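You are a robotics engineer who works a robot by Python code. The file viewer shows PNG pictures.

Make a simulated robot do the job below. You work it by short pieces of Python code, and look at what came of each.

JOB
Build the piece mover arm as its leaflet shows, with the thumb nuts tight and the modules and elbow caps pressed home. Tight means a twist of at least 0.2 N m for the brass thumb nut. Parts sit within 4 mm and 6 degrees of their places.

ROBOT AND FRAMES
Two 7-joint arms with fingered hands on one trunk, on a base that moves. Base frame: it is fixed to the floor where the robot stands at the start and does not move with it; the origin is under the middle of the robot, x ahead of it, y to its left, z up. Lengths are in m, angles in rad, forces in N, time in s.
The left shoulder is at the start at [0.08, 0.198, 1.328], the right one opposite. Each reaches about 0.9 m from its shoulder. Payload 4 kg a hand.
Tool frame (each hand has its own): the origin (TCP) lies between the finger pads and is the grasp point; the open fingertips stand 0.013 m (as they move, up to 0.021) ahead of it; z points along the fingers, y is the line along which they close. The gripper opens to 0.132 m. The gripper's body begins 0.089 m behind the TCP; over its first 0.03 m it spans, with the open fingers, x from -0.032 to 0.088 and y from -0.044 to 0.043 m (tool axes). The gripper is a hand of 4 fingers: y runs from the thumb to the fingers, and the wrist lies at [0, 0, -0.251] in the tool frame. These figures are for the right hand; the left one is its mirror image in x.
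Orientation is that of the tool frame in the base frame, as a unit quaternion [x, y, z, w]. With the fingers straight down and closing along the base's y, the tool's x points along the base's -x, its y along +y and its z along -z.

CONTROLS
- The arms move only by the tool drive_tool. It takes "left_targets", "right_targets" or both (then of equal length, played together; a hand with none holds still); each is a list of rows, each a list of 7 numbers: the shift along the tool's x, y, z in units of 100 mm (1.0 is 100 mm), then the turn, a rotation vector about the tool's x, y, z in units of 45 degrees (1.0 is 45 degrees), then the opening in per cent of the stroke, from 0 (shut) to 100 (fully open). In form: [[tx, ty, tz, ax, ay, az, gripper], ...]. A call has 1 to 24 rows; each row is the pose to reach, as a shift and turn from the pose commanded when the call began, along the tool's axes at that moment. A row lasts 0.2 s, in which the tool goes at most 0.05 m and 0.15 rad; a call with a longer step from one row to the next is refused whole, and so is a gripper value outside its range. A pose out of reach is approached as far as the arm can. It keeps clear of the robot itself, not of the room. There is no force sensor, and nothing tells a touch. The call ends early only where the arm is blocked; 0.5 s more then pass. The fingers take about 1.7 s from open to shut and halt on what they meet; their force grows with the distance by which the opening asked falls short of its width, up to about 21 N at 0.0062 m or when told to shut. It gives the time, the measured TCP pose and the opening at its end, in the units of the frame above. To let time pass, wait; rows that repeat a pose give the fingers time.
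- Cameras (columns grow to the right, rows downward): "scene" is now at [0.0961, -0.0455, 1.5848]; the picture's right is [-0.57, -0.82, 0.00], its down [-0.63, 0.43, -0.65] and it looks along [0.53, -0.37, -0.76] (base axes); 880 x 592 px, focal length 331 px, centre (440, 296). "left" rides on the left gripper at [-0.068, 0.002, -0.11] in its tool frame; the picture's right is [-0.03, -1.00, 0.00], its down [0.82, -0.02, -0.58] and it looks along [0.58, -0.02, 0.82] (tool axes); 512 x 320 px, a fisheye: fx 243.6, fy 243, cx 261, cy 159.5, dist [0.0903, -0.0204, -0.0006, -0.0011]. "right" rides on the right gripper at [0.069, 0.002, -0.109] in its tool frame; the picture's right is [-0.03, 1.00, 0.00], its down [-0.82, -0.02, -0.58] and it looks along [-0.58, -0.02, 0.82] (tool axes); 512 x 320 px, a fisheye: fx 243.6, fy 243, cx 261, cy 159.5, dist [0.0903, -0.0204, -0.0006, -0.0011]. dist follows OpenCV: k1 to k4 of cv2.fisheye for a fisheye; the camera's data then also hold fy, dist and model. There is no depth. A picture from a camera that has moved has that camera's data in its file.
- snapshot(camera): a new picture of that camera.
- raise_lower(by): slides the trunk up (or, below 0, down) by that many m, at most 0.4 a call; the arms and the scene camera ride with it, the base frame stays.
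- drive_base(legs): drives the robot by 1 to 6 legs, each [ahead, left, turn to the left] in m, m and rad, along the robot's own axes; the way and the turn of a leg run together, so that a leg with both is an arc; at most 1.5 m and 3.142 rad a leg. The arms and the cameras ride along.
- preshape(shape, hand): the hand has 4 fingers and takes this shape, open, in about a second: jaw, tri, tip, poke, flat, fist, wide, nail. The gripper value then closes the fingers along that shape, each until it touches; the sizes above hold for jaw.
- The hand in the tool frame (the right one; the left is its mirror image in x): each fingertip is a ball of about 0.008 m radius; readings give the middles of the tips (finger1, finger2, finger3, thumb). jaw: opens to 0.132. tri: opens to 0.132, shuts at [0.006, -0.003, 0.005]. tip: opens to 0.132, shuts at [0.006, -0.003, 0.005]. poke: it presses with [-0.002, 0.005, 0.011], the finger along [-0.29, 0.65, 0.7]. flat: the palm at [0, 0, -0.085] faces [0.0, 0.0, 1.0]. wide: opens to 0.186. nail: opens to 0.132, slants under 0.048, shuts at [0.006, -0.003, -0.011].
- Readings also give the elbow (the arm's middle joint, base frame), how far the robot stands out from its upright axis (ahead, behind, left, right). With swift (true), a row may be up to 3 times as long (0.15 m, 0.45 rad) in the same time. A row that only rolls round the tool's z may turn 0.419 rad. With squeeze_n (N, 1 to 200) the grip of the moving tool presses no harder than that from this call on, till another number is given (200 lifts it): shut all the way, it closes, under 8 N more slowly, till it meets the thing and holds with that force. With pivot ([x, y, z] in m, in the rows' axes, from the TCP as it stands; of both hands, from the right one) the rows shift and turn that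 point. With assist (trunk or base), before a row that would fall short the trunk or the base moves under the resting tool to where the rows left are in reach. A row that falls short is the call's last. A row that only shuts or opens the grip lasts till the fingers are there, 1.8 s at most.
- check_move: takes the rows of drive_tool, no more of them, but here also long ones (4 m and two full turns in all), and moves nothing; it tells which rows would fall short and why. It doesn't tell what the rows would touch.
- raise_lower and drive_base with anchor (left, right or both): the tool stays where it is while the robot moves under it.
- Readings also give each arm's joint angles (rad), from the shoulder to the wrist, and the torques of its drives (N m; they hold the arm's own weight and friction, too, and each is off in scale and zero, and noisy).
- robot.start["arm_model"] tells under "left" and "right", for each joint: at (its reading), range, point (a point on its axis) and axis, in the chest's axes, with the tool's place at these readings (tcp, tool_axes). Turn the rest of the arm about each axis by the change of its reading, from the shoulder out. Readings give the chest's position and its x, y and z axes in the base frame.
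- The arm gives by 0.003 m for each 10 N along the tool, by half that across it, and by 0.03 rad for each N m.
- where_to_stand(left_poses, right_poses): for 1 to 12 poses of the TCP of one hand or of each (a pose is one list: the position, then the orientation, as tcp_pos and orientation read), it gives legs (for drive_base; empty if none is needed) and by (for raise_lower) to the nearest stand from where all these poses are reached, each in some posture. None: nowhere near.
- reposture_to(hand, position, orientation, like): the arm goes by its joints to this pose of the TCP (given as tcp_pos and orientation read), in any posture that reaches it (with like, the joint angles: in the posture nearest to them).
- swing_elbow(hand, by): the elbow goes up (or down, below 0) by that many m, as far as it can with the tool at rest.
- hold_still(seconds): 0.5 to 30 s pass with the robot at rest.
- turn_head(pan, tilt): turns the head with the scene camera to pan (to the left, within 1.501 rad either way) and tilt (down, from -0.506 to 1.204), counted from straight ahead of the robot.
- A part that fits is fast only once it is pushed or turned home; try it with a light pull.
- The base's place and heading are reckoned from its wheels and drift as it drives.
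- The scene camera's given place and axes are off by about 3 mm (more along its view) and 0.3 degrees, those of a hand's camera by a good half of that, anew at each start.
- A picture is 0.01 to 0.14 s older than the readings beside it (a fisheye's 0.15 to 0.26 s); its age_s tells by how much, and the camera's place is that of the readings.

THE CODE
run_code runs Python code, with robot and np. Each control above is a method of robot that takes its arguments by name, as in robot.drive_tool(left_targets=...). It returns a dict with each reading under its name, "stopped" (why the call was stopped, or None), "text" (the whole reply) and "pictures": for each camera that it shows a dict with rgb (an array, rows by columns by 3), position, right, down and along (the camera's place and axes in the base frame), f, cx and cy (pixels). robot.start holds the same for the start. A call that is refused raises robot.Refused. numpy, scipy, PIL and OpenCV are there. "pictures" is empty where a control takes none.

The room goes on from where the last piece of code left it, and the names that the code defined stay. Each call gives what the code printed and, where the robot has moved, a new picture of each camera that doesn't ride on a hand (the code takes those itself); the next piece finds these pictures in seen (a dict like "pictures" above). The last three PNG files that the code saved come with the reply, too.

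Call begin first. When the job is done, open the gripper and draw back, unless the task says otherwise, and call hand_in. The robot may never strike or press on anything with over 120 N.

Request:
begin()

```text
The code runs in /workdir/runs/start0.
time: 0.0
left_tcp_pos: [0.5251, -0.0356, 1.0191]
left_orientation: [0.001, 1.0, 0.001, -0.001]
left_grip_width: 0.1321
left_shape: jaw
left_fingertips: [[-0.0178, 0.0744, 0.0052], [0.0172, 0.0741, 0.0048], [0.0181, -0.0743, 0.0042], [-0.0183, -0.0733, 0.0047]]
left_joint angles: [-0.483, 0.255, 1.08, 0.724, 1.855, 2.85, -2.374]
left_joint torques: [-0.46, 10.83, 15.09, 4.54, -0.02, 0.02, 0.04]
left_elbow: [0.268, 0.0958, 1.1644]
right_tcp_pos: [0.1725, -0.4749, 0.9831]
right_orientation: [0.0, 1.0, 0.0, -0.001]
right_grip_width: 0.1323
right_shape: jaw
right_fingertips: [[0.0173, 0.0738, 0.0046], [-0.018, 0.0739, 0.0061], [-0.0179, -0.0737, 0.0051], [0.0184, -0.0751, 0.0047]]
right_joint angles: [1.251, -0.923, 1.648, 1.337, 1.852, 2.855, -0.972]
right_joint torques: [-0.86, 3.55, 10.58, 6.01, -0.12, 0.17, -0.02]
right_elbow: [0.0818, -0.2014, 1.1245]
trunk travel left (down, up): [-0.737, 0.103]
robot x, y, heading: [0.0008, -0.0055, -0.002]
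stands out: [0.62, 0.275, 0.288, 0.557]
chest position: [0.0005, -0.0014, 1.3278]
chest axes: [[1.0, 0.0, -0.0015], [0.0, 1.0, 0.0011], [0.0015, -0.0011, 1.0]]
head pan, tilt: [-0.602, 0.867]
at 0 s; pictures: scene
```

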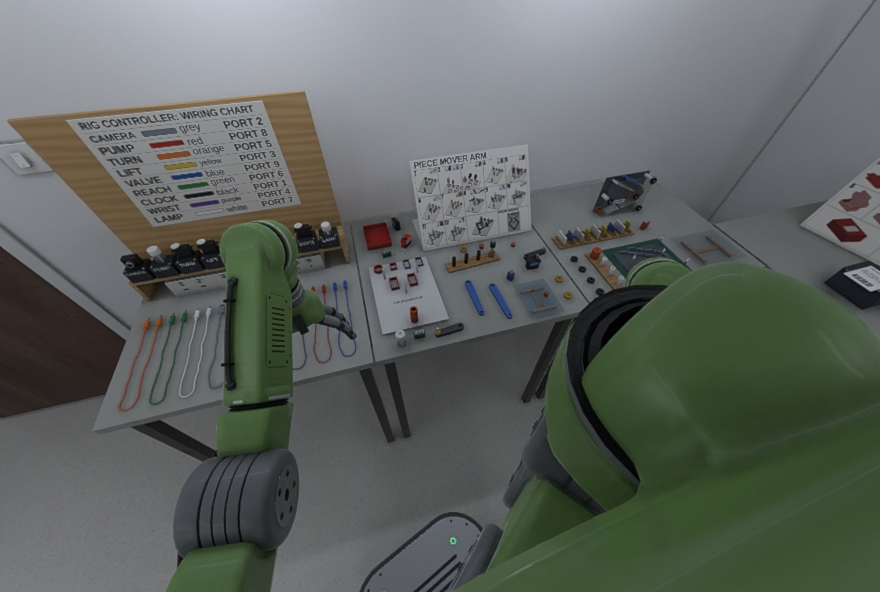

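```python
import numpy as np, cv2, json
from PIL import Image
s=robot.start
print(s.keys())
p=s['pictures']['scene']
print({k:v for k,v in p.items() if k!='rgb'})
im=Image.fromarray(p['rgb'])
im.crop((350,130,620,370)).resize((1350,1200),Image.LANCZOS).save('a.png')
im.crop((540,160,780,320)).resize((1440,960),Image.LANCZOS).save('b.png')
print(s['arm_model'])
print(s['text'])
```

```text
dict_keys(['stopped', 'text', 'time', 'left_tcp_pos', 'left_orientation', 'left_grip_width', 'left_shape', 'left_fingertips', 'left_joint angles', 'left_joint torques', 'left_elbow', 'right_tcp_pos', 'right_orientation', 'right_grip_width', 'right_shape', 'right_fingertips', 'right_joint angles', 'right_joint torques', 'right_elbow', 'trunk travel left (down, up)', 'robot x, y, heading', 'stands out', 'chest position', 'chest axes', 'head pan, tilt', 'pictures', 'arm_model'])
{'position': array([ 0.0961, -0.0455,  1.5848]), 'right': array([-0.5668, -0.8238,  0.    ]), 'down': array([-0.6293,  0.433 , -0.6454]), 'along': array([ 0.5317, -0.3658, -0.7638]), 'f': 331.4, 'cx': 440.0, 'cy': 296.0, 'age_s': 0.053}
{'left': {'at': [-0.48293, 0.25429, 1.08018, 0.72379, 1.85598, 2.85012, -2.3733], 'range': [[-1.8675, 1.8675], [-1.15192, 2.16421], [-0.45379, 1.65806], [0.03491, 2.56563], [-2.86234, 2.86234], [-2.86234, 2.86234], [-3.00197, 3.00197]], 'point': [[0.0778, 0.1991, 0.1001], [0.078, 0.199, 0.0], [0.1156, 0.1792, -0.1624], [0.2677, 0.0994, -0.1664], [0.359, 0.0515, -0.1523], [0.5212, -0.0335, -0.0547], [0.5214, -0.0336, -0.1247]], 'axis': [[-0.0015, 0.0011, 1.0], [-0.4644, -0.8856, 0.0002], [-0.4644, -0.8856, 0.0002], [-0.4644, -0.8856, 0.0002], [-0.7817, 0.4098, -0.4702], [-0.6238, 0.6023, 0.4982], [-0.0021, 0.0011, 1.0]], 'slides': [False, False, False, False, False, False, False], 'tcp':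 [0.5217, -0.0338, -0.306], 'tool_axes': [[-1.0, -0.0001, -0.0021], [-0.0001, 1.0, -0.0011], [0.0021, -0.0011, -1.0]]}, 'right': {'at': [1.25192, -0.92398, 1.64724, 1.33622, 1.8511, 2.85588, -0.9718], 'range': [[-1.8675, 1.8675], [-1.15192, 2.16421], [-0.45379, 1.65806], [0.03491, 2.56563], [-2.86234, 2.86234], [-2.86234, 2.86234], [-3.00197, 3.00197]], 'point': [[0.0778, -0.196, 0.1005], [0.078, -0.1961, 0.0005], [0.0361, -0.0689, -0.1009], [0.0796, -0.2002, -0.2028], [0.1119, -0.2982, -0.1886], [0.1691, -0.472, -0.0909], [0.1693, -0.4721, -0.1609]], 'axis': [[0.0015, -0.0011, -1.0], [-0.9496, -0.3134, -0.0011], [-0.9496, -0.3134, -0.0011], [-0.9496, -0.3134, -0.0011], [0.276, -0.8379, 0.4708], [0.4892, -0.7158, -0.4984], [0.002, -0.0012, -1.0]], 'slides': [False, False, False, False, False, False, False], 'tcp': [0.1696, -0.4723, -0.3423], 'tool_axes': [[-1.0, 0.0, -0.002], [0.0, 1.0, -0.0012], [0.002, -0.0012, -1.0]]}}
time: 0.0
left_tcp_pos: [0.5251, -0.0356, 1.0191]
left_orientation: [0.001, 1.0, 0.001, -0.001]
left_grip_width: 0.1321
left_shape: jaw
left_fingertips: [[-0.0178, 0.0744, 0.0052], [0.0172, 0.0741, 0.0048], [0.0181, -0.0743, 0.0042], [-0.0183, -0.0733, 0.0047]]
left_joint angles: [-0.483, 0.255, 1.08, 0.724, 1.855, 2.85, -2.374]
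left_joint torques: [-0.46, 10.83, 15.09, 4.54, -0.02, 0.02, 0.04]
left_elbow: [0.268, 0.0958, 1.1644]
right_tcp_pos: [0.1725, -0.4749, 0.9831]
right_orientation: [0.0, 1.0, 0.0, -0.001]
right_grip_width: 0.1323
right_shape: jaw
right_fingertips: [[0.0173, 0.0738, 0.0046], [-0.018, 0.0739, 0.0061], [-0.0179, -0.0737, 0.0051], [0.0184, -0.0751, 0.0047]]
right_joint angles: [1.251, -0.923, 1.648, 1.337, 1.852, 2.855, -0.972]
right_joint torques: [-0.86, 3.55, 10.58, 6.01, -0.12, 0.17, -0.02]
right_elbow: [0.0818, -0.2014, 1.1245]
trunk travel left (down, up): [-0.737, 0.103]
robot x, y, heading: [0.0008, -0.0055, -0.002]
stands out: [0.62, 0.275, 0.288, 0.557]
chest position: [0.0005, -0.0014, 1.3278]
chest axes: [[1.0, 0.0, -0.0015], [0.0, 1.0, 0.0011], [0.0015, -0.0011, 1.0]]
head pan, tilt: [-0.602, 0.867]
at 0 s; pictures: a.png, b.png
```

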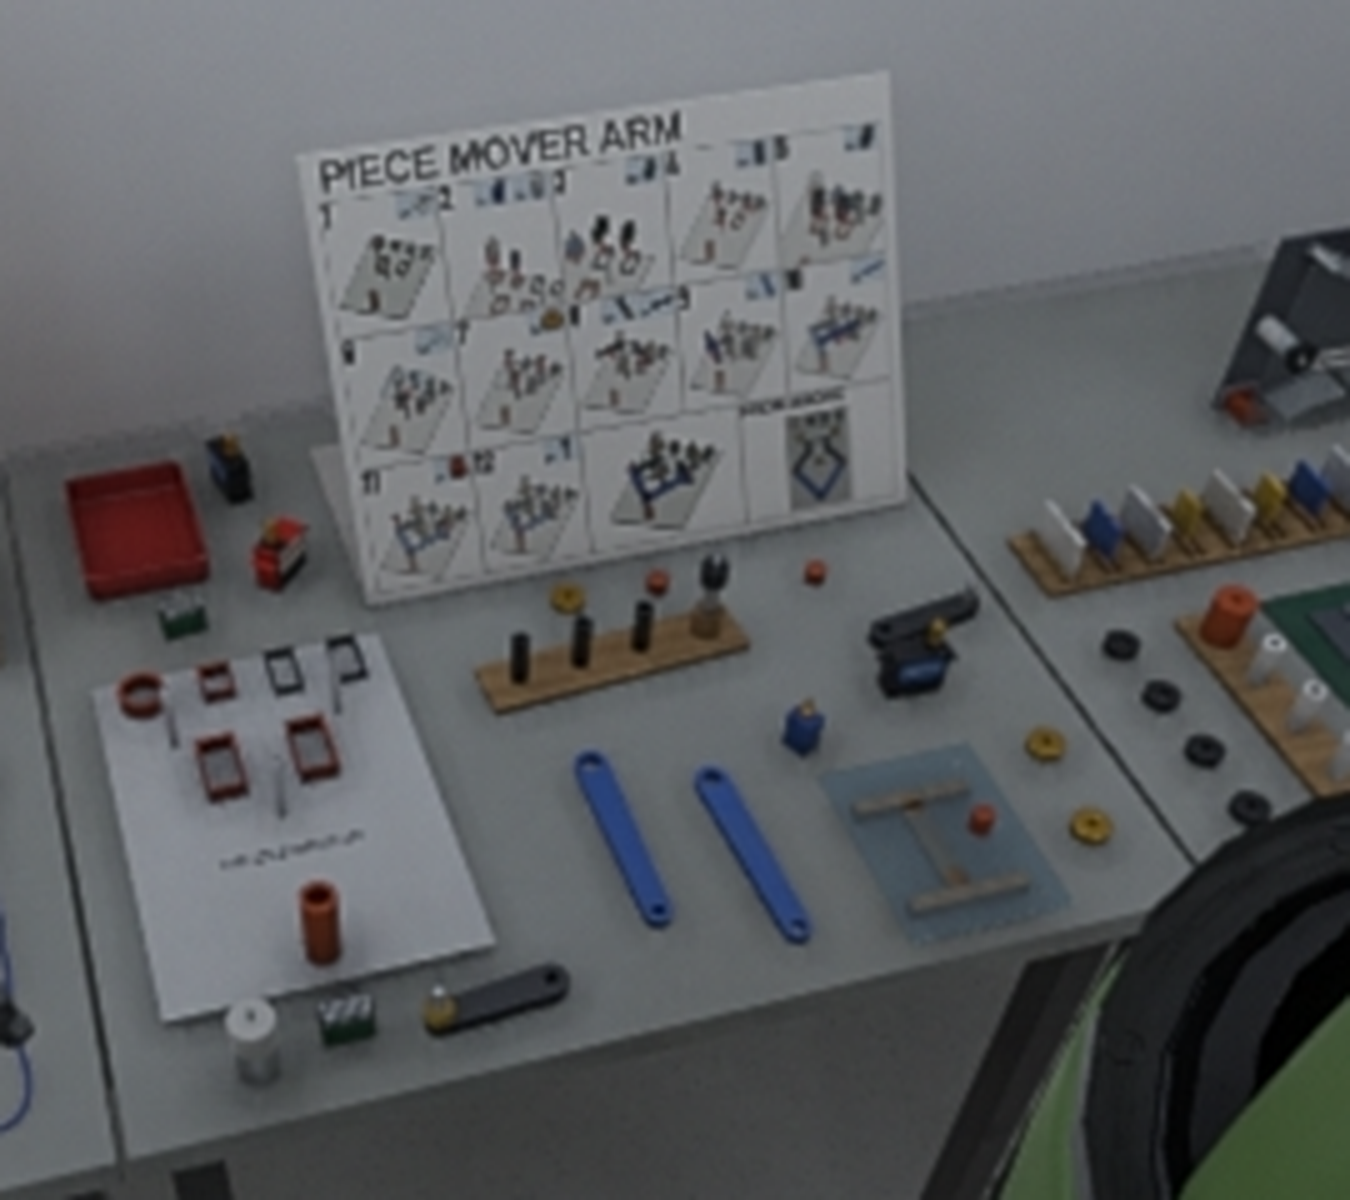

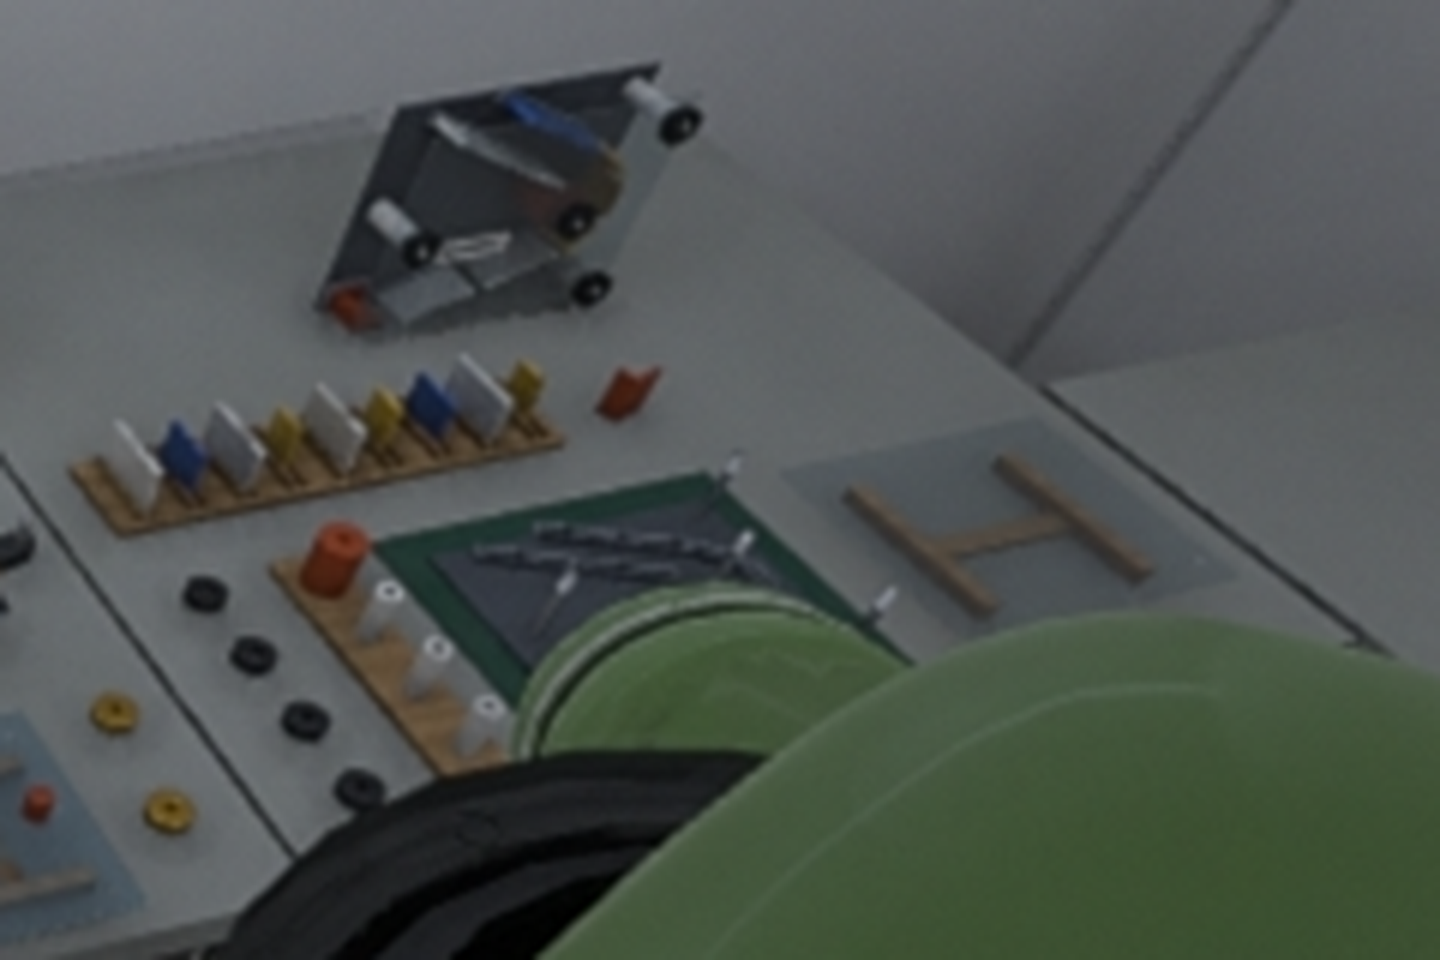

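```python
import time
from scipy.spatial.transform import Rotation as Rot
np.set_printoptions(precision=4,suppress=True,linewidth=150)
def ray(p,u,v):
    if 'dist' in p and p.get('dist') is not None:
        K=np.array([[p['f'],0,p['cx']],[0,p.get('fy',p['f']),p['cy']],[0,0,1.]])
        x,y=cv2.fisheye.undistortPoints(np.array([[[u,v]]],float),K,np.array(p['dist'],float))[0,0]
    else:
        x=(u-p['cx'])/p['f'];y=(v-p['cy'])/p['f']
    d=x*np.array(p['right'])+y*np.array(p['down'])+np.array(p['along'])
    return d/np.linalg.norm(d)
def onz(p,u,v,z):
    d=ray(p,u,v);o=np.array(p['position']);return o+d*(z-o[2])/d[2]
def proj(p,X):
    X=np.atleast_2d(np.array(X,float))-np.array(p['position'])
    c=np.stack([X@np.array(p['right']),X@np.array(p['down']),X@np.array(p['along'])],1)
    if 'dist' in p and p.get('dist') is not None:
        r=np.hypot(c[:,0],c[:,1]);th=np.arctan2(r,c[:,2]);k=p['dist']
        td=th*(1+k[0]*th**2+k[1]*th**4+k[2]*th**6+k[3]*th**8);sc=td/np.maximum(r,1e-12)
        return np.stack([p['cx']+p['f']*sc*c[:,0],p['cy']+p.get('fy',p['f'])*sc*c[:,1]],1)
    return np.stack([p['cx']+p['f']*c[:,0]/c[:,2],p['cy']+p['f']*c[:,1]/c[:,2]],1)
print('foot',onz(p,391,441,0),onz(p,407,436,0),onz(p,527,402,0))
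for z in (0.7,0.75,0.8,0.85):
    print(z,[onz(p,*uv,z) for uv in [(374,363),(577,313),(352,222),(96,430),(424,251),(531,230)]])
for c in ('left','right'):
    r=robot.snapshot(camera=c)
    q=r['pictures'][c]
    print({k:v for k,v in q.items() if k!='rgb'})
    Image.fromarray(q['rgb']).resize((1024,640),Image.LANCZOS).save(c+'.png')
```

```text
foot [ 0.6114 -0.1281  0.    ] [ 0.5889 -0.1997  0.    ] [ 0.3928 -0.77    0.    ]
0.7 [array([ 0.608 , -0.1585,  0.7   ]), array([ 0.3904, -0.8051,  0.7   ]), array([ 1.2708, -0.3935,  0.7   ]), array([0.8435, 0.5282, 0.7   ]), array([ 0.9395, -0.5491,  0.7   ]), array([ 0.7944, -0.9902,  0.7   ])]
0.75 [array([ 0.579 , -0.1521,  0.75  ]), array([ 0.3738, -0.7622,  0.75  ]), array([ 1.2044, -0.3738,  0.75  ]), array([0.8012, 0.4957, 0.75  ]), array([ 0.8918, -0.5206,  0.75  ]), array([ 0.755 , -0.9368,  0.75  ])]
0.8 [array([ 0.5501, -0.1457,  0.8   ]), array([ 0.3572, -0.7193,  0.8   ]), array([ 1.138 , -0.3542,  0.8   ]), array([0.759 , 0.4633, 0.8   ]), array([ 0.8442, -0.4922,  0.8   ]), array([ 0.7155, -0.8834,  0.8   ])]
0.85 [array([ 0.5212, -0.1393,  0.85  ]), array([ 0.3405, -0.6763,  0.85  ]), array([ 1.0717, -0.3345,  0.85  ]), array([0.7168, 0.4309, 0.85  ]), array([ 0.7965, -0.4637,  0.85  ]), array([ 0.676, -0.83 ,  0.85 ])]
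{'position': array([ 0.5937, -0.0342,  1.1289]), 'right': array([ 0.0253, -0.9997,  0.    ]), 'down': array([-0.8145, -0.0206,  0.5797]), 'along': array([-0.5796, -0.0146, -0.8148]), 'f': 243.6, 'cx': 261.0, 'cy': 159.5, 'fy': 243.0, 'dist': array([ 0.0903, -0.0204, -0.0006, -0.0011]), 'model': 'fisheye', 'age_s': 0.205}
{'position': array([ 0.104 , -0.4732,  1.093 ]), 'right': array([0.0259, 0.9997, 0.0017]), 'down': array([ 0.8172, -0.0222,  0.5759]), 'along': array([ 0.5757, -0.0135, -0.8176]), 'f': 243.6, 'cx': 261.0, 'cy': 159.5, 'fy': 243.0, 'dist': array([ 0.0903, -0.0204, -0.0006, -0.0011]), 'model': 'fisheye', 'age_s': 0.187}
at 0 s; pictures: left.png, right.png
```

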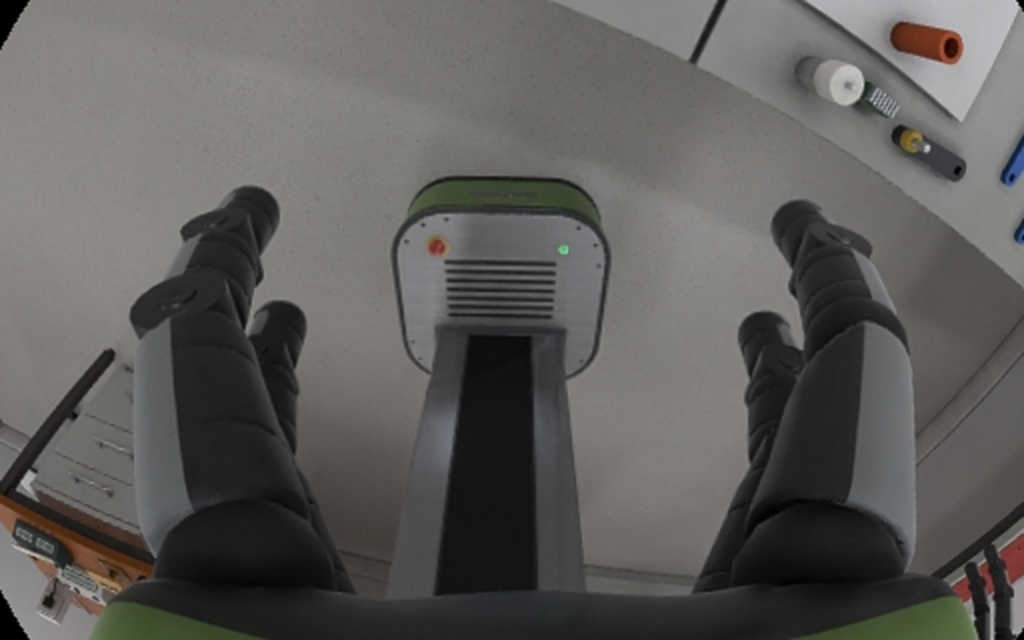

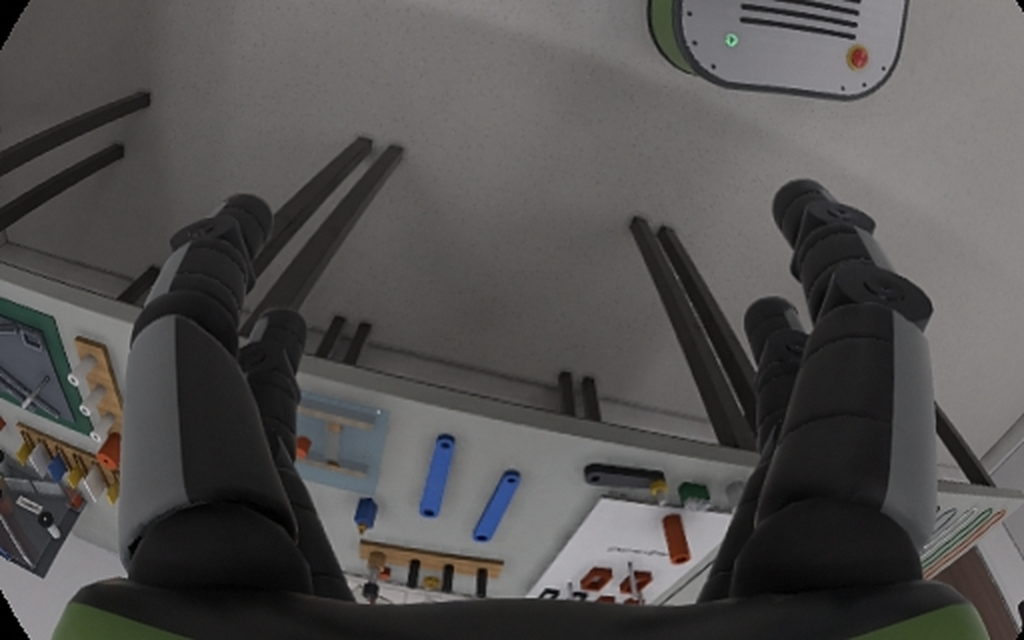

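```python
def tri(obs):
    A=np.zeros((3,3));b=np.zeros(3)
    L=[]
    for pp,u,v in obs:
        d=ray(pp,u,v);o=np.array(pp['position']);M=np.eye(3)-np.outer(d,d);A+=M;b+=M@o;L.append((o,M))
    X=np.linalg.solve(A,b)
    return X,np.array([np.linalg.norm(M@(X-o)) for o,M in L])
def snap(c):
    return robot.snapshot(camera=c)['pictures'][c]
pl=snap('left');pr=snap('right')
print(tri([(p,374.4,363.5),(pl,349,31.5)]))
print('plate corner',tri([(p,350+493/5,130+944/5),(pl,481,60),(pr,300,249)]))
print('orange top',tri([(p,350+319/5,130+893/5),(pl,476,24),(pr,341,278)]))
print('blue hole',tri([(p,350+657/5,130+911/5),(pr,256,239)]))
```

```text
(array([ 0.5646, -0.1535,  0.7754]), array([0.0047, 0.0047]))
plate corner (array([ 0.5642, -0.3996,  0.7877]), array([0.0016, 0.0032, 0.0017]))
orange top (array([ 0.6139, -0.3108,  0.8436]), array([0.0021, 0.0036, 0.0057]))
blue hole (array([ 0.5288, -0.4953,  0.7825]), array([0.0016, 0.0016]))
at 0 s; pictures: none, as the robot has not moved
```

```python
r=robot.drive_base(legs=[[0,0,-0.332],[0.22,-0.24,0]])
print(r['text'])
r=robot.turn_head(pan=0,tilt=0.9)
print(r['text'])
```

```text
time: 3.9
left_tcp_pos: [0.6098, -0.5011, 1.019]
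left_orientation: [0.167, 0.986, 0.002, -0.001]
left_grip_width: 0.1321
left_shape: jaw
left_fingertips: [[-0.0178, 0.0744, 0.0052], [0.0172, 0.0741, 0.0048], [0.0181, -0.0743, 0.0042], [-0.0183, -0.0733, 0.0047]]
left_joint angles: [-0.483, 0.255, 1.084, 0.719, 1.854, 2.852, -2.375]
left_joint torques: [-0.19, 10.63, 15.06, 4.26, -0.15, 0.1, 0.02]
left_elbow: [0.4124, -0.2905, 1.1615]
right_tcp_pos: [0.1328, -0.7987, 0.9833]
right_orientation: [0.167, 0.986, 0.001, -0.001]
right_grip_width: 0.1323
right_shape: jaw
right_fingertips: [[0.0173, 0.0738, 0.0046], [-0.018, 0.0739, 0.0061], [-0.0179, -0.0737, 0.0051], [0.0184, -0.0751, 0.0047]]
right_joint angles: [1.251, -0.925, 1.651, 1.333, 1.85, 2.857, -0.974]
right_joint torques: [-0.53, 3.3, 11.02, 6.29, -0.04, 0.13, 0.0]
right_elbow: [0.1372, -0.5115, 1.1269]
trunk travel left (down, up): [-0.737, 0.103]
robot x, y, heading: [0.1232, -0.296, -0.338]
stands out: [0.62, 0.275, 0.287, 0.558]
chest position: [0.1281, -0.2962, 1.3276]
chest axes: [[0.944, -0.3298, -0.0021], [0.3298, 0.944, 0.0016], [0.0014, -0.0022, 1.0]]
head pan, tilt: [-0.602, 0.867]
time: 5.3
left_tcp_pos: [0.6104, -0.5008, 1.0204]
left_orientation: [0.166, 0.986, 0.0, -0.001]
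left_grip_width: 0.1321
left_shape: jaw
left_fingertips: [[-0.0178, 0.0744, 0.0052], [0.0172, 0.0741, 0.0048], [0.0181, -0.0743, 0.0042], [-0.0183, -0.0733, 0.0047]]
left_joint angles: [-0.483, 0.255, 1.082, 0.721, 1.855, 2.85, -2.374]
left_joint torques: [-0.25, 10.87, 15.3, 4.49, 0.04, -0.05, 0.06]
left_elbow: [0.4124, -0.2905, 1.1615]
right_tcp_pos: [0.1325, -0.7983, 0.9835]
right_orientation: [0.167, 0.986, 0.001, 0.0]
right_grip_width: 0.1323
right_shape: jaw
right_fingertips: [[0.0173, 0.0738, 0.0046], [-0.018, 0.0739, 0.0061], [-0.0179, -0.0737, 0.0051], [0.0184, -0.0751, 0.0047]]
right_joint angles: [1.251, -0.923, 1.649, 1.332, 1.85, 2.857, -0.972]
right_joint torques: [-1.04, 3.04, 10.71, 6.35, -0.12, 0.12, 0.04]
right_elbow: [0.1388, -0.5088, 1.1284]
trunk travel left (down, up): [-0.737, 0.103]
robot x, y, heading: [0.1232, -0.2958, -0.338]
stands out: [0.62, 0.275, 0.288, 0.558]
chest position: [0.1272, -0.2949, 1.3259]
chest axes: [[0.9441, -0.3297, -0.0016], [0.3297, 0.9441, 0.0011], [0.0011, -0.0016, 1.0]]
head pan, tilt: [-0.002, 0.901]
at 5 s; pictures: scene
```

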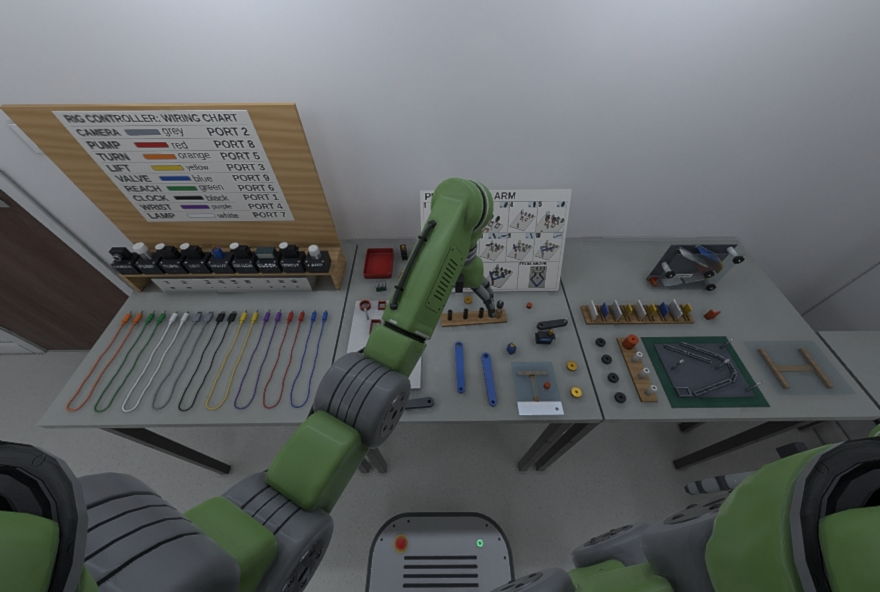

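```python
W0=np.array([0.1232,-0.2958,0]);WH=-0.338
RW=Rot.from_euler('z',WH).as_matrix()
def toW(X): return RW.T@(np.array(X,float)-W0)
def toB(X): return RW@np.array(X,float)+W0
def camW(q):
    q=dict(q);q['position']=toW(q['position'])
    for k in('right','down','along'): q[k]=RW.T@np.array(q[k])
    return q
ST={}
def upd(r):
    for k,v in r.items():
        if k not in('pictures',): ST[k]=v
    return r
upd(r)
def snap(c):
    r=robot.snapshot(camera=c);upd(r)
    q=camW(r['pictures'][c]);q['cam']=c
    if c!='scene' and c+'_tcp_pos' in ST: q['tcp']=pose(c)
    return q
def pose(h):
    return toW(ST[h+'_tcp_pos']),RW.T@Rot.from_quat(ST[h+'_orientation']).as_matrix()
def Rz(a): return Rot.from_euler('z',a,degrees=True).as_matrix()
def Ry(a): return Rot.from_euler('y',a,degrees=True).as_matrix()
def Rx(a): return Rot.from_euler('x',a,degrees=True).as_matrix()
def Rd(yaw=0): return Rz(yaw)@np.diag([-1.,1,-1])
CMD={h:pose(h) for h in('left','right')}
GR={'left':100.,'right':100.}
def mkrows(h,way,step=0.04,astep=0.13,base=None):
    # way: list of (pos,R,grip)
    P0,R0=base or CMD[h];out=[];Pa,Ra,ga=P0,R0,GR[h]
    for P,R,g in way:
        P=Pa if P is None else np.array(P,float);R=Ra if R is None else R;g=ga if g is None else g
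        rv=Rot.from_matrix(Ra.T@R).as_rotvec()
        n=max(1,int(np.ceil(np.linalg.norm(P-Pa)/step-1e-9)),int(np.ceil(np.linalg.norm(rv)/astep-1e-9)))
        for i in range(1,n+1):
            t=i/n;out.append((Pa+(P-Pa)*t,Ra@Rot.from_rotvec(rv*t).as_matrix(),g))
        Pa,Ra,ga=P,R,g
    return out
def rel(base,seq):
    P0,R0=base;rows=[]
    for P,R,g in seq:
        rows.append([*map(float,R0.T@(P-P0)*10),*map(float,Rot.from_matrix(R0.T@R).as_rotvec()/(np.pi/4)),float(g)])
    return rows
def play(h,seq,verbose=False,**kw):
    i=0;r=None
    while i<len(seq):
        n=min(24,len(seq)-i)
        while n>1 and Rot.from_matrix(CMD[h][1].T@seq[i+n-1][1]).magnitude()>2.9: n-=1
        ch=seq[i:i+n];i+=n
        r=upd(robot.drive_tool(**{h+'_targets':rel(CMD[h],ch)},**kw))
        CMD[h]=(ch[-1][0].copy(),ch[-1][1].copy());GR[h]=ch[-1][2]
        if r['stopped']:
            print('STOPPED',r['stopped']);CMD[h]=pose(h);break
        extra=[l for l in r['text'].split('\n') if l.split(':')[0] not in r]
        if extra: print('NOTE',extra)
    return r
def go(h,P=None,R=None,g=None,step=0.04,astep=0.13,quiet=False,**kw):
    r=play(h,mkrows(h,[(P,R,g)],step,astep),**kw)
    if not quiet: rep(h)
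    return r
def rep(h):
    P,R=pose(h);Pc,Rc=CMD[h]
    print(h,'P',P,'err mm',np.round((P-Pc)*1000,1),'rot deg',np.round(np.degrees(Rot.from_matrix(R@Rc.T).as_rotvec()),2),'w',ST[h+'_grip_width'],'q',ST[h+'_joint angles'])
def chk(h,way):
    seq=mkrows(h,way,step=10,astep=1.0)
    r=robot.check_move(**{h+'_targets':rel(CMD[h],seq)});return r['text']
p0=camW(p);p1=snap('scene')
print(ST.keys())
print(pose('left'),pose('right'))
for nm,a,b in [('TL',(409.6,161),(420,190)),('TR',(527.6,144),(572,189)),('BR',(531,230),(559,291)),('blue',(481.4,312.2),(461.5,389))]:
    print(nm,tri([(p0,*a),(p1,*b)]))
print([onz(p1,*uv,0.78) for uv in [(44,427),(601,422),(876,421),(559,291),(355,239)]])
print(chk('left',[([0.35,0.35,1.05],Rd(90),None),([0.35,0.35,1.05],Rd(180),None)]))
```

```text
dict_keys(['stopped', 'text', 'time', 'left_tcp_pos', 'left_orientation', 'left_grip_width', 'left_shape', 'left_fingertips', 'left_joint angles', 'left_joint torques', 'left_elbow', 'right_tcp_pos', 'right_orientation', 'right_grip_width', 'right_shape', 'right_fingertips', 'right_joint angles', 'right_joint torques', 'right_elbow', 'trunk travel left (down, up)', 'robot x, y, heading', 'stands out', 'chest position', 'chest axes', 'head pan, tilt', 'taken'])
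(array([ 0.5276, -0.0318,  1.0204]), array([[-1.    , -0.0044, -0.002 ],
       [-0.0044,  1.    , -0.0003],
       [ 0.002 , -0.0003, -1.    ]])) (array([ 0.1754, -0.471 ,  0.9835]), array([[-1.    , -0.0024, -0.0003],
       [-0.0024,  1.    ,  0.002 ],
       [ 0.0003,  0.002 , -1.    ]]))
TL (array([0.8908, 0.0569, 1.0568]), array([0.0005, 0.0005]))
TR (array([ 0.8976, -0.3552,  1.0564]), array([0.0008, 0.0008]))
BR (array([ 0.747 , -0.356 ,  0.8041]), array([0.0022, 0.0022]))
blue (array([ 0.4379, -0.0495,  0.7994]), array([0.0009, 0.0009]))
[array([0.3517, 0.9353, 0.78  ]), array([ 0.3637, -0.379 ,  0.78  ]), array([ 0.3663, -1.0322,  0.78  ]), array([ 0.7647, -0.3684,  0.78  ]), array([1.0047, 0.3072, 0.78  ])]
left hand would fall short: row 1, 2, 3, 4 (row 1: joint 3, 6 at its end (1 is at the shoulder); short by 0.083 m and 0.314 rad; the last pose is in reach with the trunk moved by 0.1 m; with assist the robot looks for a place from which the rows are in reach)
left fingertips at the last pose, as now bent (base frame): [[0.528, -0.144, 1.045], [0.562, -0.156, 1.045], [0.611, -0.016, 1.046], [0.577, -0.004, 1.046]]
at 5 s; pictures: scene
```

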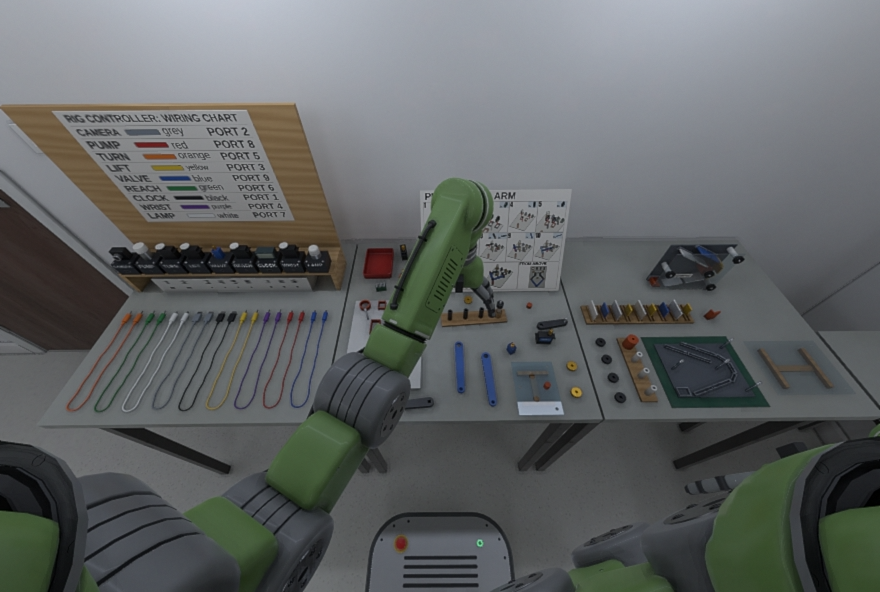

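```python
from scipy.optimize import least_squares
AM=robot.start['arm_model']
def fk(h,q,full=False):
    m=AM[h];R=np.eye(3);t=np.zeros(3);pts=[]
    for i in range(7):
        a=np.array(m['axis'][i]);a=a/np.linalg.norm(a);pt=np.array(m['point'][i])
        pts.append(R@pt+t)
        Ri=Rot.from_rotvec(a*(q[i]-m['at'][i])).as_matrix()
        t=t+R@(pt-Ri@pt);R=R@Ri
    P=R@np.array(m['tcp'])+t;Rt=R@np.array(m['tool_axes']).T
    return (P,Rt,pts) if full else (P,Rt)
def ik(h,P,R,q0=None,margin=0.03):
    m=AM[h];rg=np.array(m['range']);q0=np.array(m['at'] if q0 is None else q0,float)
    q0=np.clip(q0,rg[:,0]+margin+1e-3,rg[:,1]-margin-1e-3)
    def f(q):
        p_,R_=fk(h,q);return np.r_[(p_-P)*10,Rot.from_matrix(R_@R.T).as_rotvec()*2,(q-q0)*0.002]
    s=least_squares(f,q0,bounds=(rg[:,0]+margin,rg[:,1]-margin),max_nfev=60)
    return s.x,np.linalg.norm(s.fun[:6])
for dz in (-0.40,-0.45,-0.5,-0.55,-0.6,-0.64):
    print(dz,' '.join('%.2f:%s'%(d,'ok' if ik('right',np.array([0.078+d,-0.196,dz]),Rd(0),[0,0.3,1.0,0.7,1.5,2.5,0])[1]<0.01 else '--') for d in np.arange(0.15,0.66,0.05)))
```

```text
-0.4 0.15:ok 0.20:ok 0.25:ok 0.30:ok 0.35:ok 0.40:ok 0.45:ok 0.50:ok 0.55:ok 0.60:ok 0.65:--
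-0.45 0.15:ok 0.20:ok 0.25:ok 0.30:ok 0.35:ok 0.40:ok 0.45:ok 0.50:ok 0.55:ok 0.60:ok 0.65:--
-0.5 0.15:ok 0.20:ok 0.25:ok 0.30:ok 0.35:ok 0.40:ok 0.45:ok 0.50:ok 0.55:ok 0.60:-- 0.65:--
-0.55 0.15:ok 0.20:ok 0.25:ok 0.30:ok 0.35:ok 0.40:ok 0.45:ok 0.50:ok 0.55:ok 0.60:-- 0.65:--
-0.6 0.15:ok 0.20:ok 0.25:ok 0.30:ok 0.35:ok 0.40:ok 0.45:ok 0.50:ok 0.55:-- 0.60:-- 0.65:--
-0.64 0.15:ok 0.20:ok 0.25:ok 0.30:ok 0.35:ok 0.40:ok 0.45:ok 0.50:ok 0.55:-- 0.60:-- 0.65:--
at 5 s; pictures: none, as the robot has not moved
```

```python
print(chk('left',[([0.42,0.2,0.98],Rd(45),None),([0.27,0.48,0.97],Rd(120),None)]))
r=play('left',mkrows('left',[([0.42,0.2,0.98],Rd(45),None),([0.27,0.48,0.97],Rd(120),None)]));rep('left')
r=upd(robot.drive_base(legs=[[0.12,0,0]]));print(r['stopped'],r['robot x, y, heading'])
r=upd(robot.turn_head(pan=0,tilt=1.0))
```

```text
left hand would fall short: row 2, 3 (row 2: the arm would meet the robot's body; short by 0.116 m and 0.489 rad; another posture of the arm reaches the last pose; with assist the robot looks for a place from which the rows are in reach)
left fingertips at the last pose, as now bent (base frame): [[0.462, 0.074, 0.965], [0.468, 0.038, 0.965], [0.614, 0.065, 0.966], [0.607, 0.101, 0.966]]
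left P [0.4005 0.2417 0.9791] err mm [ 130.5 -238.3    9.1] rot deg [  0.23  -0.08 -65.11] w 0.1321 q [0.122, -0.738, 1.536, 1.253, 1.894, 2.808, -1.983]
None [0.2426, -0.3339, -0.334]
at 10 s; pictures: scene
```

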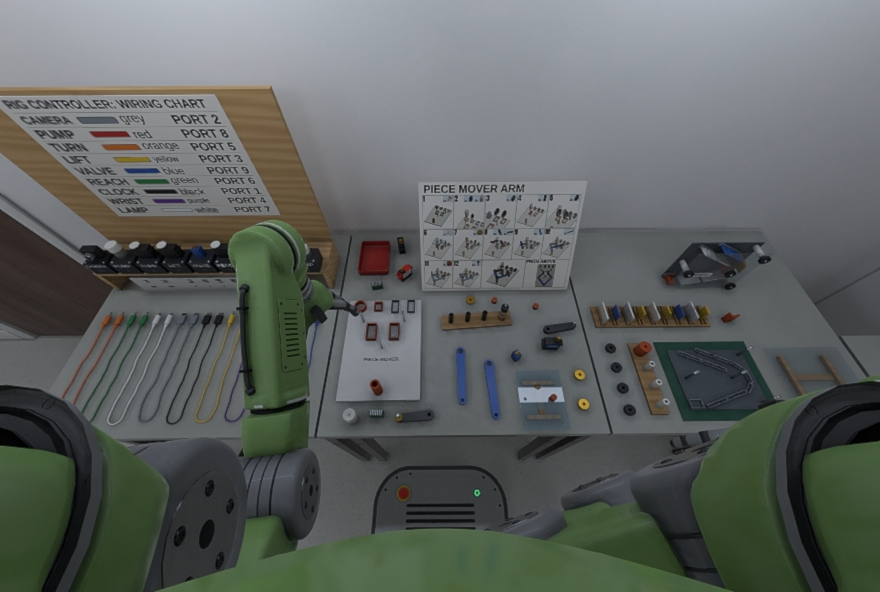

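```python
W0=np.array([0.2426,-0.3339,0]);WH=-0.334
RW=Rot.from_euler('z',WH).as_matrix()
CMD={h:pose(h) for h in('left','right')}
print(list(ST.keys()))
BASEKEYS=set(robot.start.keys())|{'taken'}
def play(h,seq,verbose=False,**kw):
    i=0;r=None
    while i<len(seq):
        n=min(24,len(seq)-i)
        while n>1 and max(Rot.from_matrix(CMD[h][1].T@s_[1]).magnitude() for s_ in seq[i:i+n])>2.9: n-=1
        ch=seq[i:i+n];i+=n
        r=upd(robot.drive_tool(**{h+'_targets':rel(CMD[h],ch)},**kw))
        CMD[h]=(ch[-1][0].copy(),ch[-1][1].copy());GR[h]=ch[-1][2]
        ex={k:v for k,v in r.items() if k not in BASEKEYS}
        extra=[l for l in r['text'].split('\n') if l.split(':')[0] not in r]
        if ex or extra: print('NOTE',ex,extra)
        P,R=pose(h)
        if r['stopped'] or np.linalg.norm(P-CMD[h][0])>0.015 or Rot.from_matrix(R@CMD[h][1].T).magnitude()>0.12:
            print('STOPPED/SHORT',r['stopped'],P,CMD[h][0]);CMD[h]=pose(h);raise RuntimeError('short')
    return r
ps=snap('scene')
print(ps['position'])
print([onz(ps,*uv,0.785) for uv in [(422,291),(570,289),(316,437),(611,433)]])
# camera-in-tool
CT={}
for h in('left','right'):
    q=snap(h);P,R=pose(h)
    CT[h]=(R.T@(q['position']-P),R.T@np.stack([q['right'],q['down'],q['along']],1));print(h,CT[h])
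def tool_for_cam(h,C,R): return np.array(C)-R@CT[h][0]
Rl=Ry(-27)@Rd(0)
print(Rl, Rl@CT['right'][1][:,2])
```

```text
['stopped', 'text', 'time', 'left_tcp_pos', 'left_orientation', 'left_grip_width', 'left_shape', 'left_fingertips', 'left_joint angles', 'left_joint torques', 'left_elbow', 'right_tcp_pos', 'right_orientation', 'right_grip_width', 'right_shape', 'right_fingertips', 'right_joint angles', 'right_joint torques', 'right_elbow', 'trunk travel left (down, up)', 'robot x, y, heading', 'stands out', 'chest position', 'chest axes', 'head pan, tilt', 'taken', 'left hand out of reach, approached as far as the arm can', "left joints allow a turn about the tool's z of"]
[ 0.0981 -0.001   1.5854]
[array([0.6281, 0.0492, 0.785 ]), array([ 0.6332, -0.3809,  0.785 ]), array([0.2345, 0.2782, 0.785 ]), array([ 0.2401, -0.3891,  0.785 ])]
left (array([-0.0679,  0.0013, -0.1097]), array([[-0.0249,  0.8162,  0.5773],
       [-0.9998, -0.0204, -0.014 ],
       [ 0.0004, -0.5774,  0.8164]]))
right (array([ 0.069 ,  0.003 , -0.1098]), array([[-0.0268, -0.8164, -0.5769],
       [ 0.9996, -0.0218, -0.0158],
       [ 0.0004, -0.5772,  0.8166]]))
[[-0.891  0.     0.454]
 [ 0.     1.     0.   ]
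 [-0.454  0.    -0.891]] [ 0.8848 -0.0158 -0.4657]
at 10 s; pictures: none, as the robot has not moved
```

```python
LB=np.array([0.63,0,0.787]);Ls=np.array([0.47,0,0.883]);Ln=np.array([-0.883,0,0.47])
def lpose(y,s,d):
    C=LB+np.array([0,y,0])+Ls*s+Ln*d
    return tool_for_cam('right',C,Rl)
way=[([0.35,-0.4,0.97],Rd(0),None),(lpose(-0.17,0.15,0.25),Rl,None)]
print(way[1][0]);t=chk('right',way);print(t)
if 'short' not in t:
    play('right',mkrows('right',way));rep('right')
    robot.hold_still(seconds=0.5)
    q=snap('right');Image.fromarray(q['rgb']).rotate(180).resize((1536,960),Image.LANCZOS).save('a.png')
```

```text
[ 0.5911 -0.173   0.9705]
right hand would fall short: row 1, 2 (row 1: the arm would meet the robot's body; short by 0.092 m and 0.0 rad; another posture of the arm reaches the last pose; with assist the robot looks for a place from which the rows are in reach)
right fingertips at the last pose, as now bent (base frame): [[0.755, -0.618, 0.958], [0.786, -0.628, 0.974], [0.737, -0.768, 0.974], [0.707, -0.757, 0.958]]
at 10 s; pictures: scene
```

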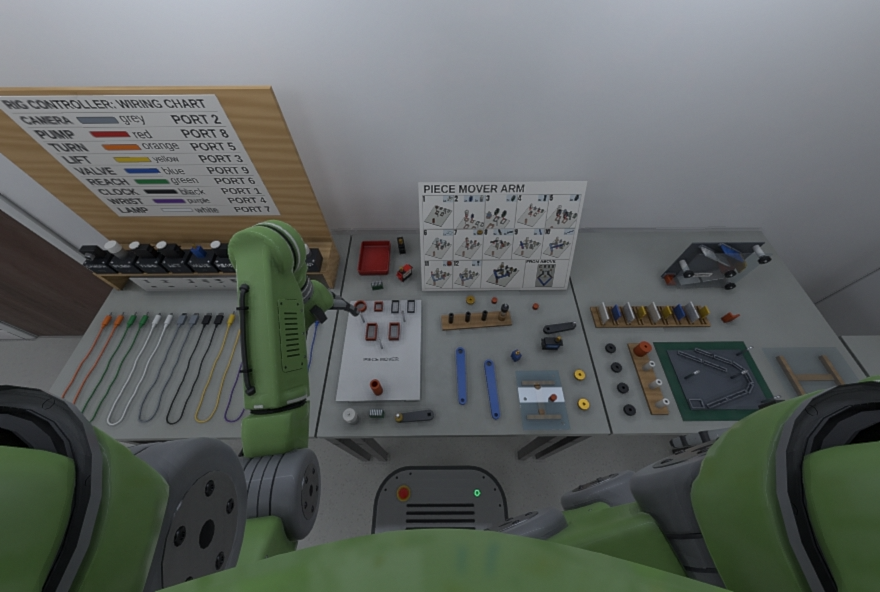

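```python
way=[([0.24,-0.62,0.97],Rd(0),None),([0.42,-0.48,0.97],Rd(0),None),([0.5,-0.3,0.97],Rd(0),None),(lpose(-0.17,0.15,0.25),Rl,None)]
t=chk('right',way);print(t)
if 'short' not in t:
    play('right',mkrows('right',way));rep('right')
    robot.hold_still(seconds=0.5)
    q=snap('right');Image.fromarray(q['rgb']).rotate(180).resize((1536,960),Image.LANCZOS).save('a.png')
```

```text
every row is in reach
right fingertips at the last pose, as now bent (base frame): [[0.755, -0.618, 0.958], [0.786, -0.628, 0.974], [0.737, -0.768, 0.974], [0.707, -0.757, 0.958]]
NOTE {"right joints allow a turn about the tool's z of": [2.094, -4.014]} []
right P [ 0.5911 -0.1725  0.9697] err mm [ 0.1  0.4 -0.8] rot deg [-0.03  0.25 -0.16] w 0.1323 q [-0.063, -0.037, 0.654, 1.501, 2.44, 2.026, 0.949]
at 16 s; pictures: scene, a.png
```

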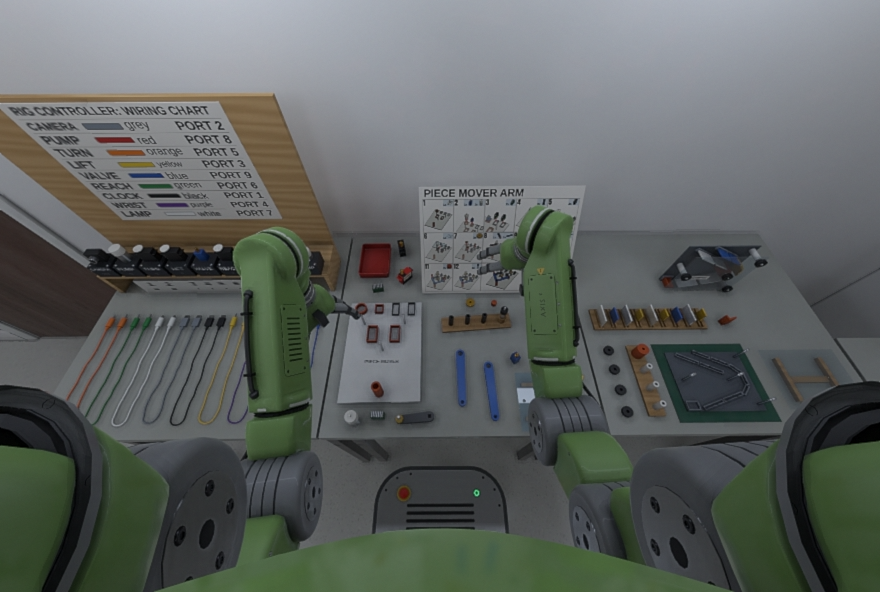

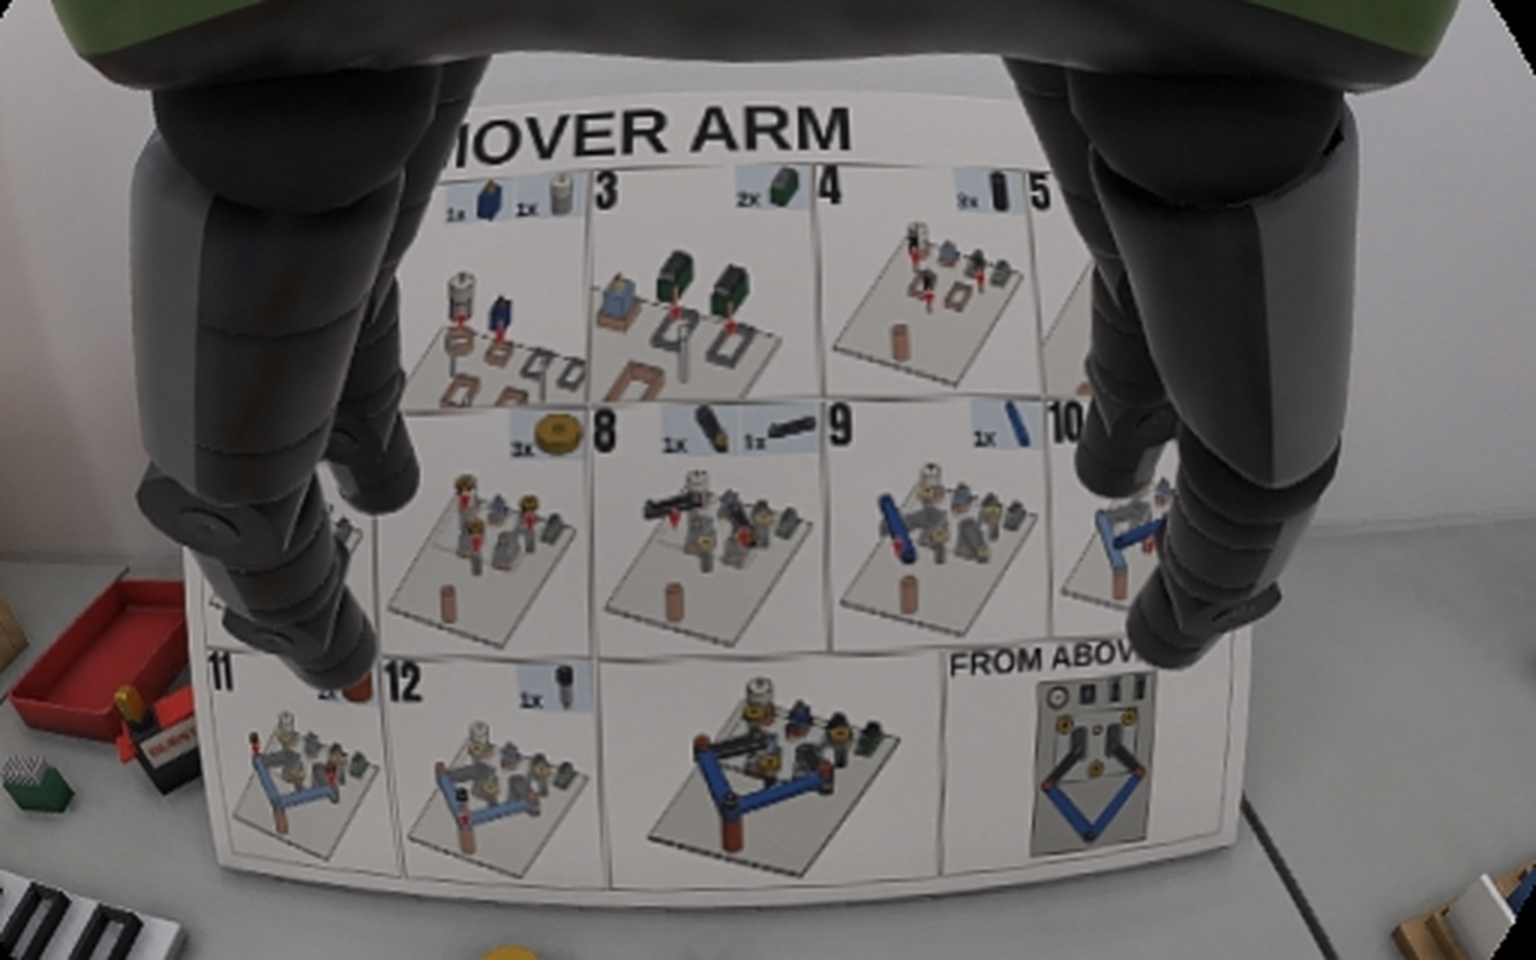

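```python
BASEKEYS|={"right joints allow a turn about the tool's z of","left joints allow a turn about the tool's z of"}
LP={}
def still(t=0.5): return upd(robot.hold_still(seconds=t))
ys=[0.0,-0.083,-0.165,-0.247,-0.325]
order=[(0,j) for j in range(5)]+[(1,j) for j in range(4,-1,-1)]+[(2,j) for j in range(5)]
SS=[0.215,0.14,0.085]
way=[(lpose(ys[j],SS[i],0.19),Rl,None) for i,j in order]
t=chk('right',way);print(t)
if 'short' not in t:
    for (i,j),w in zip(order,way):
        go('right',w[0],Rl,quiet=True);still()
        LP[i,j]=[snap('right') for _ in range(1)]
    go('right',lpose(-0.25,0.15,0.26),Rl)
    Image.fromarray(LP[0,1][0]['rgb']).rotate(180).resize((1536,960),Image.LANCZOS).save('a.png')
    Image.fromarray(LP[2,2][0]['rgb']).rotate(180).resize((1536,960),Image.LANCZOS).save('b.png')
```

```text
every row is in reach
right fingertips at the last pose, as now bent (base frame): [[0.725, -0.771, 0.872], [0.756, -0.782, 0.889], [0.707, -0.922, 0.889], [0.677, -0.911, 0.873]]
right P [ 0.5813 -0.2526  0.975 ] err mm [-0.9  0.4 -0.2] rot deg [ 0.02  0.14 -0.27] w 0.1323 q [0.138, -0.049, 0.656, 1.534, 2.508, 2.063, 0.759]
at 43 s; pictures: scene, a.png, b.png
```

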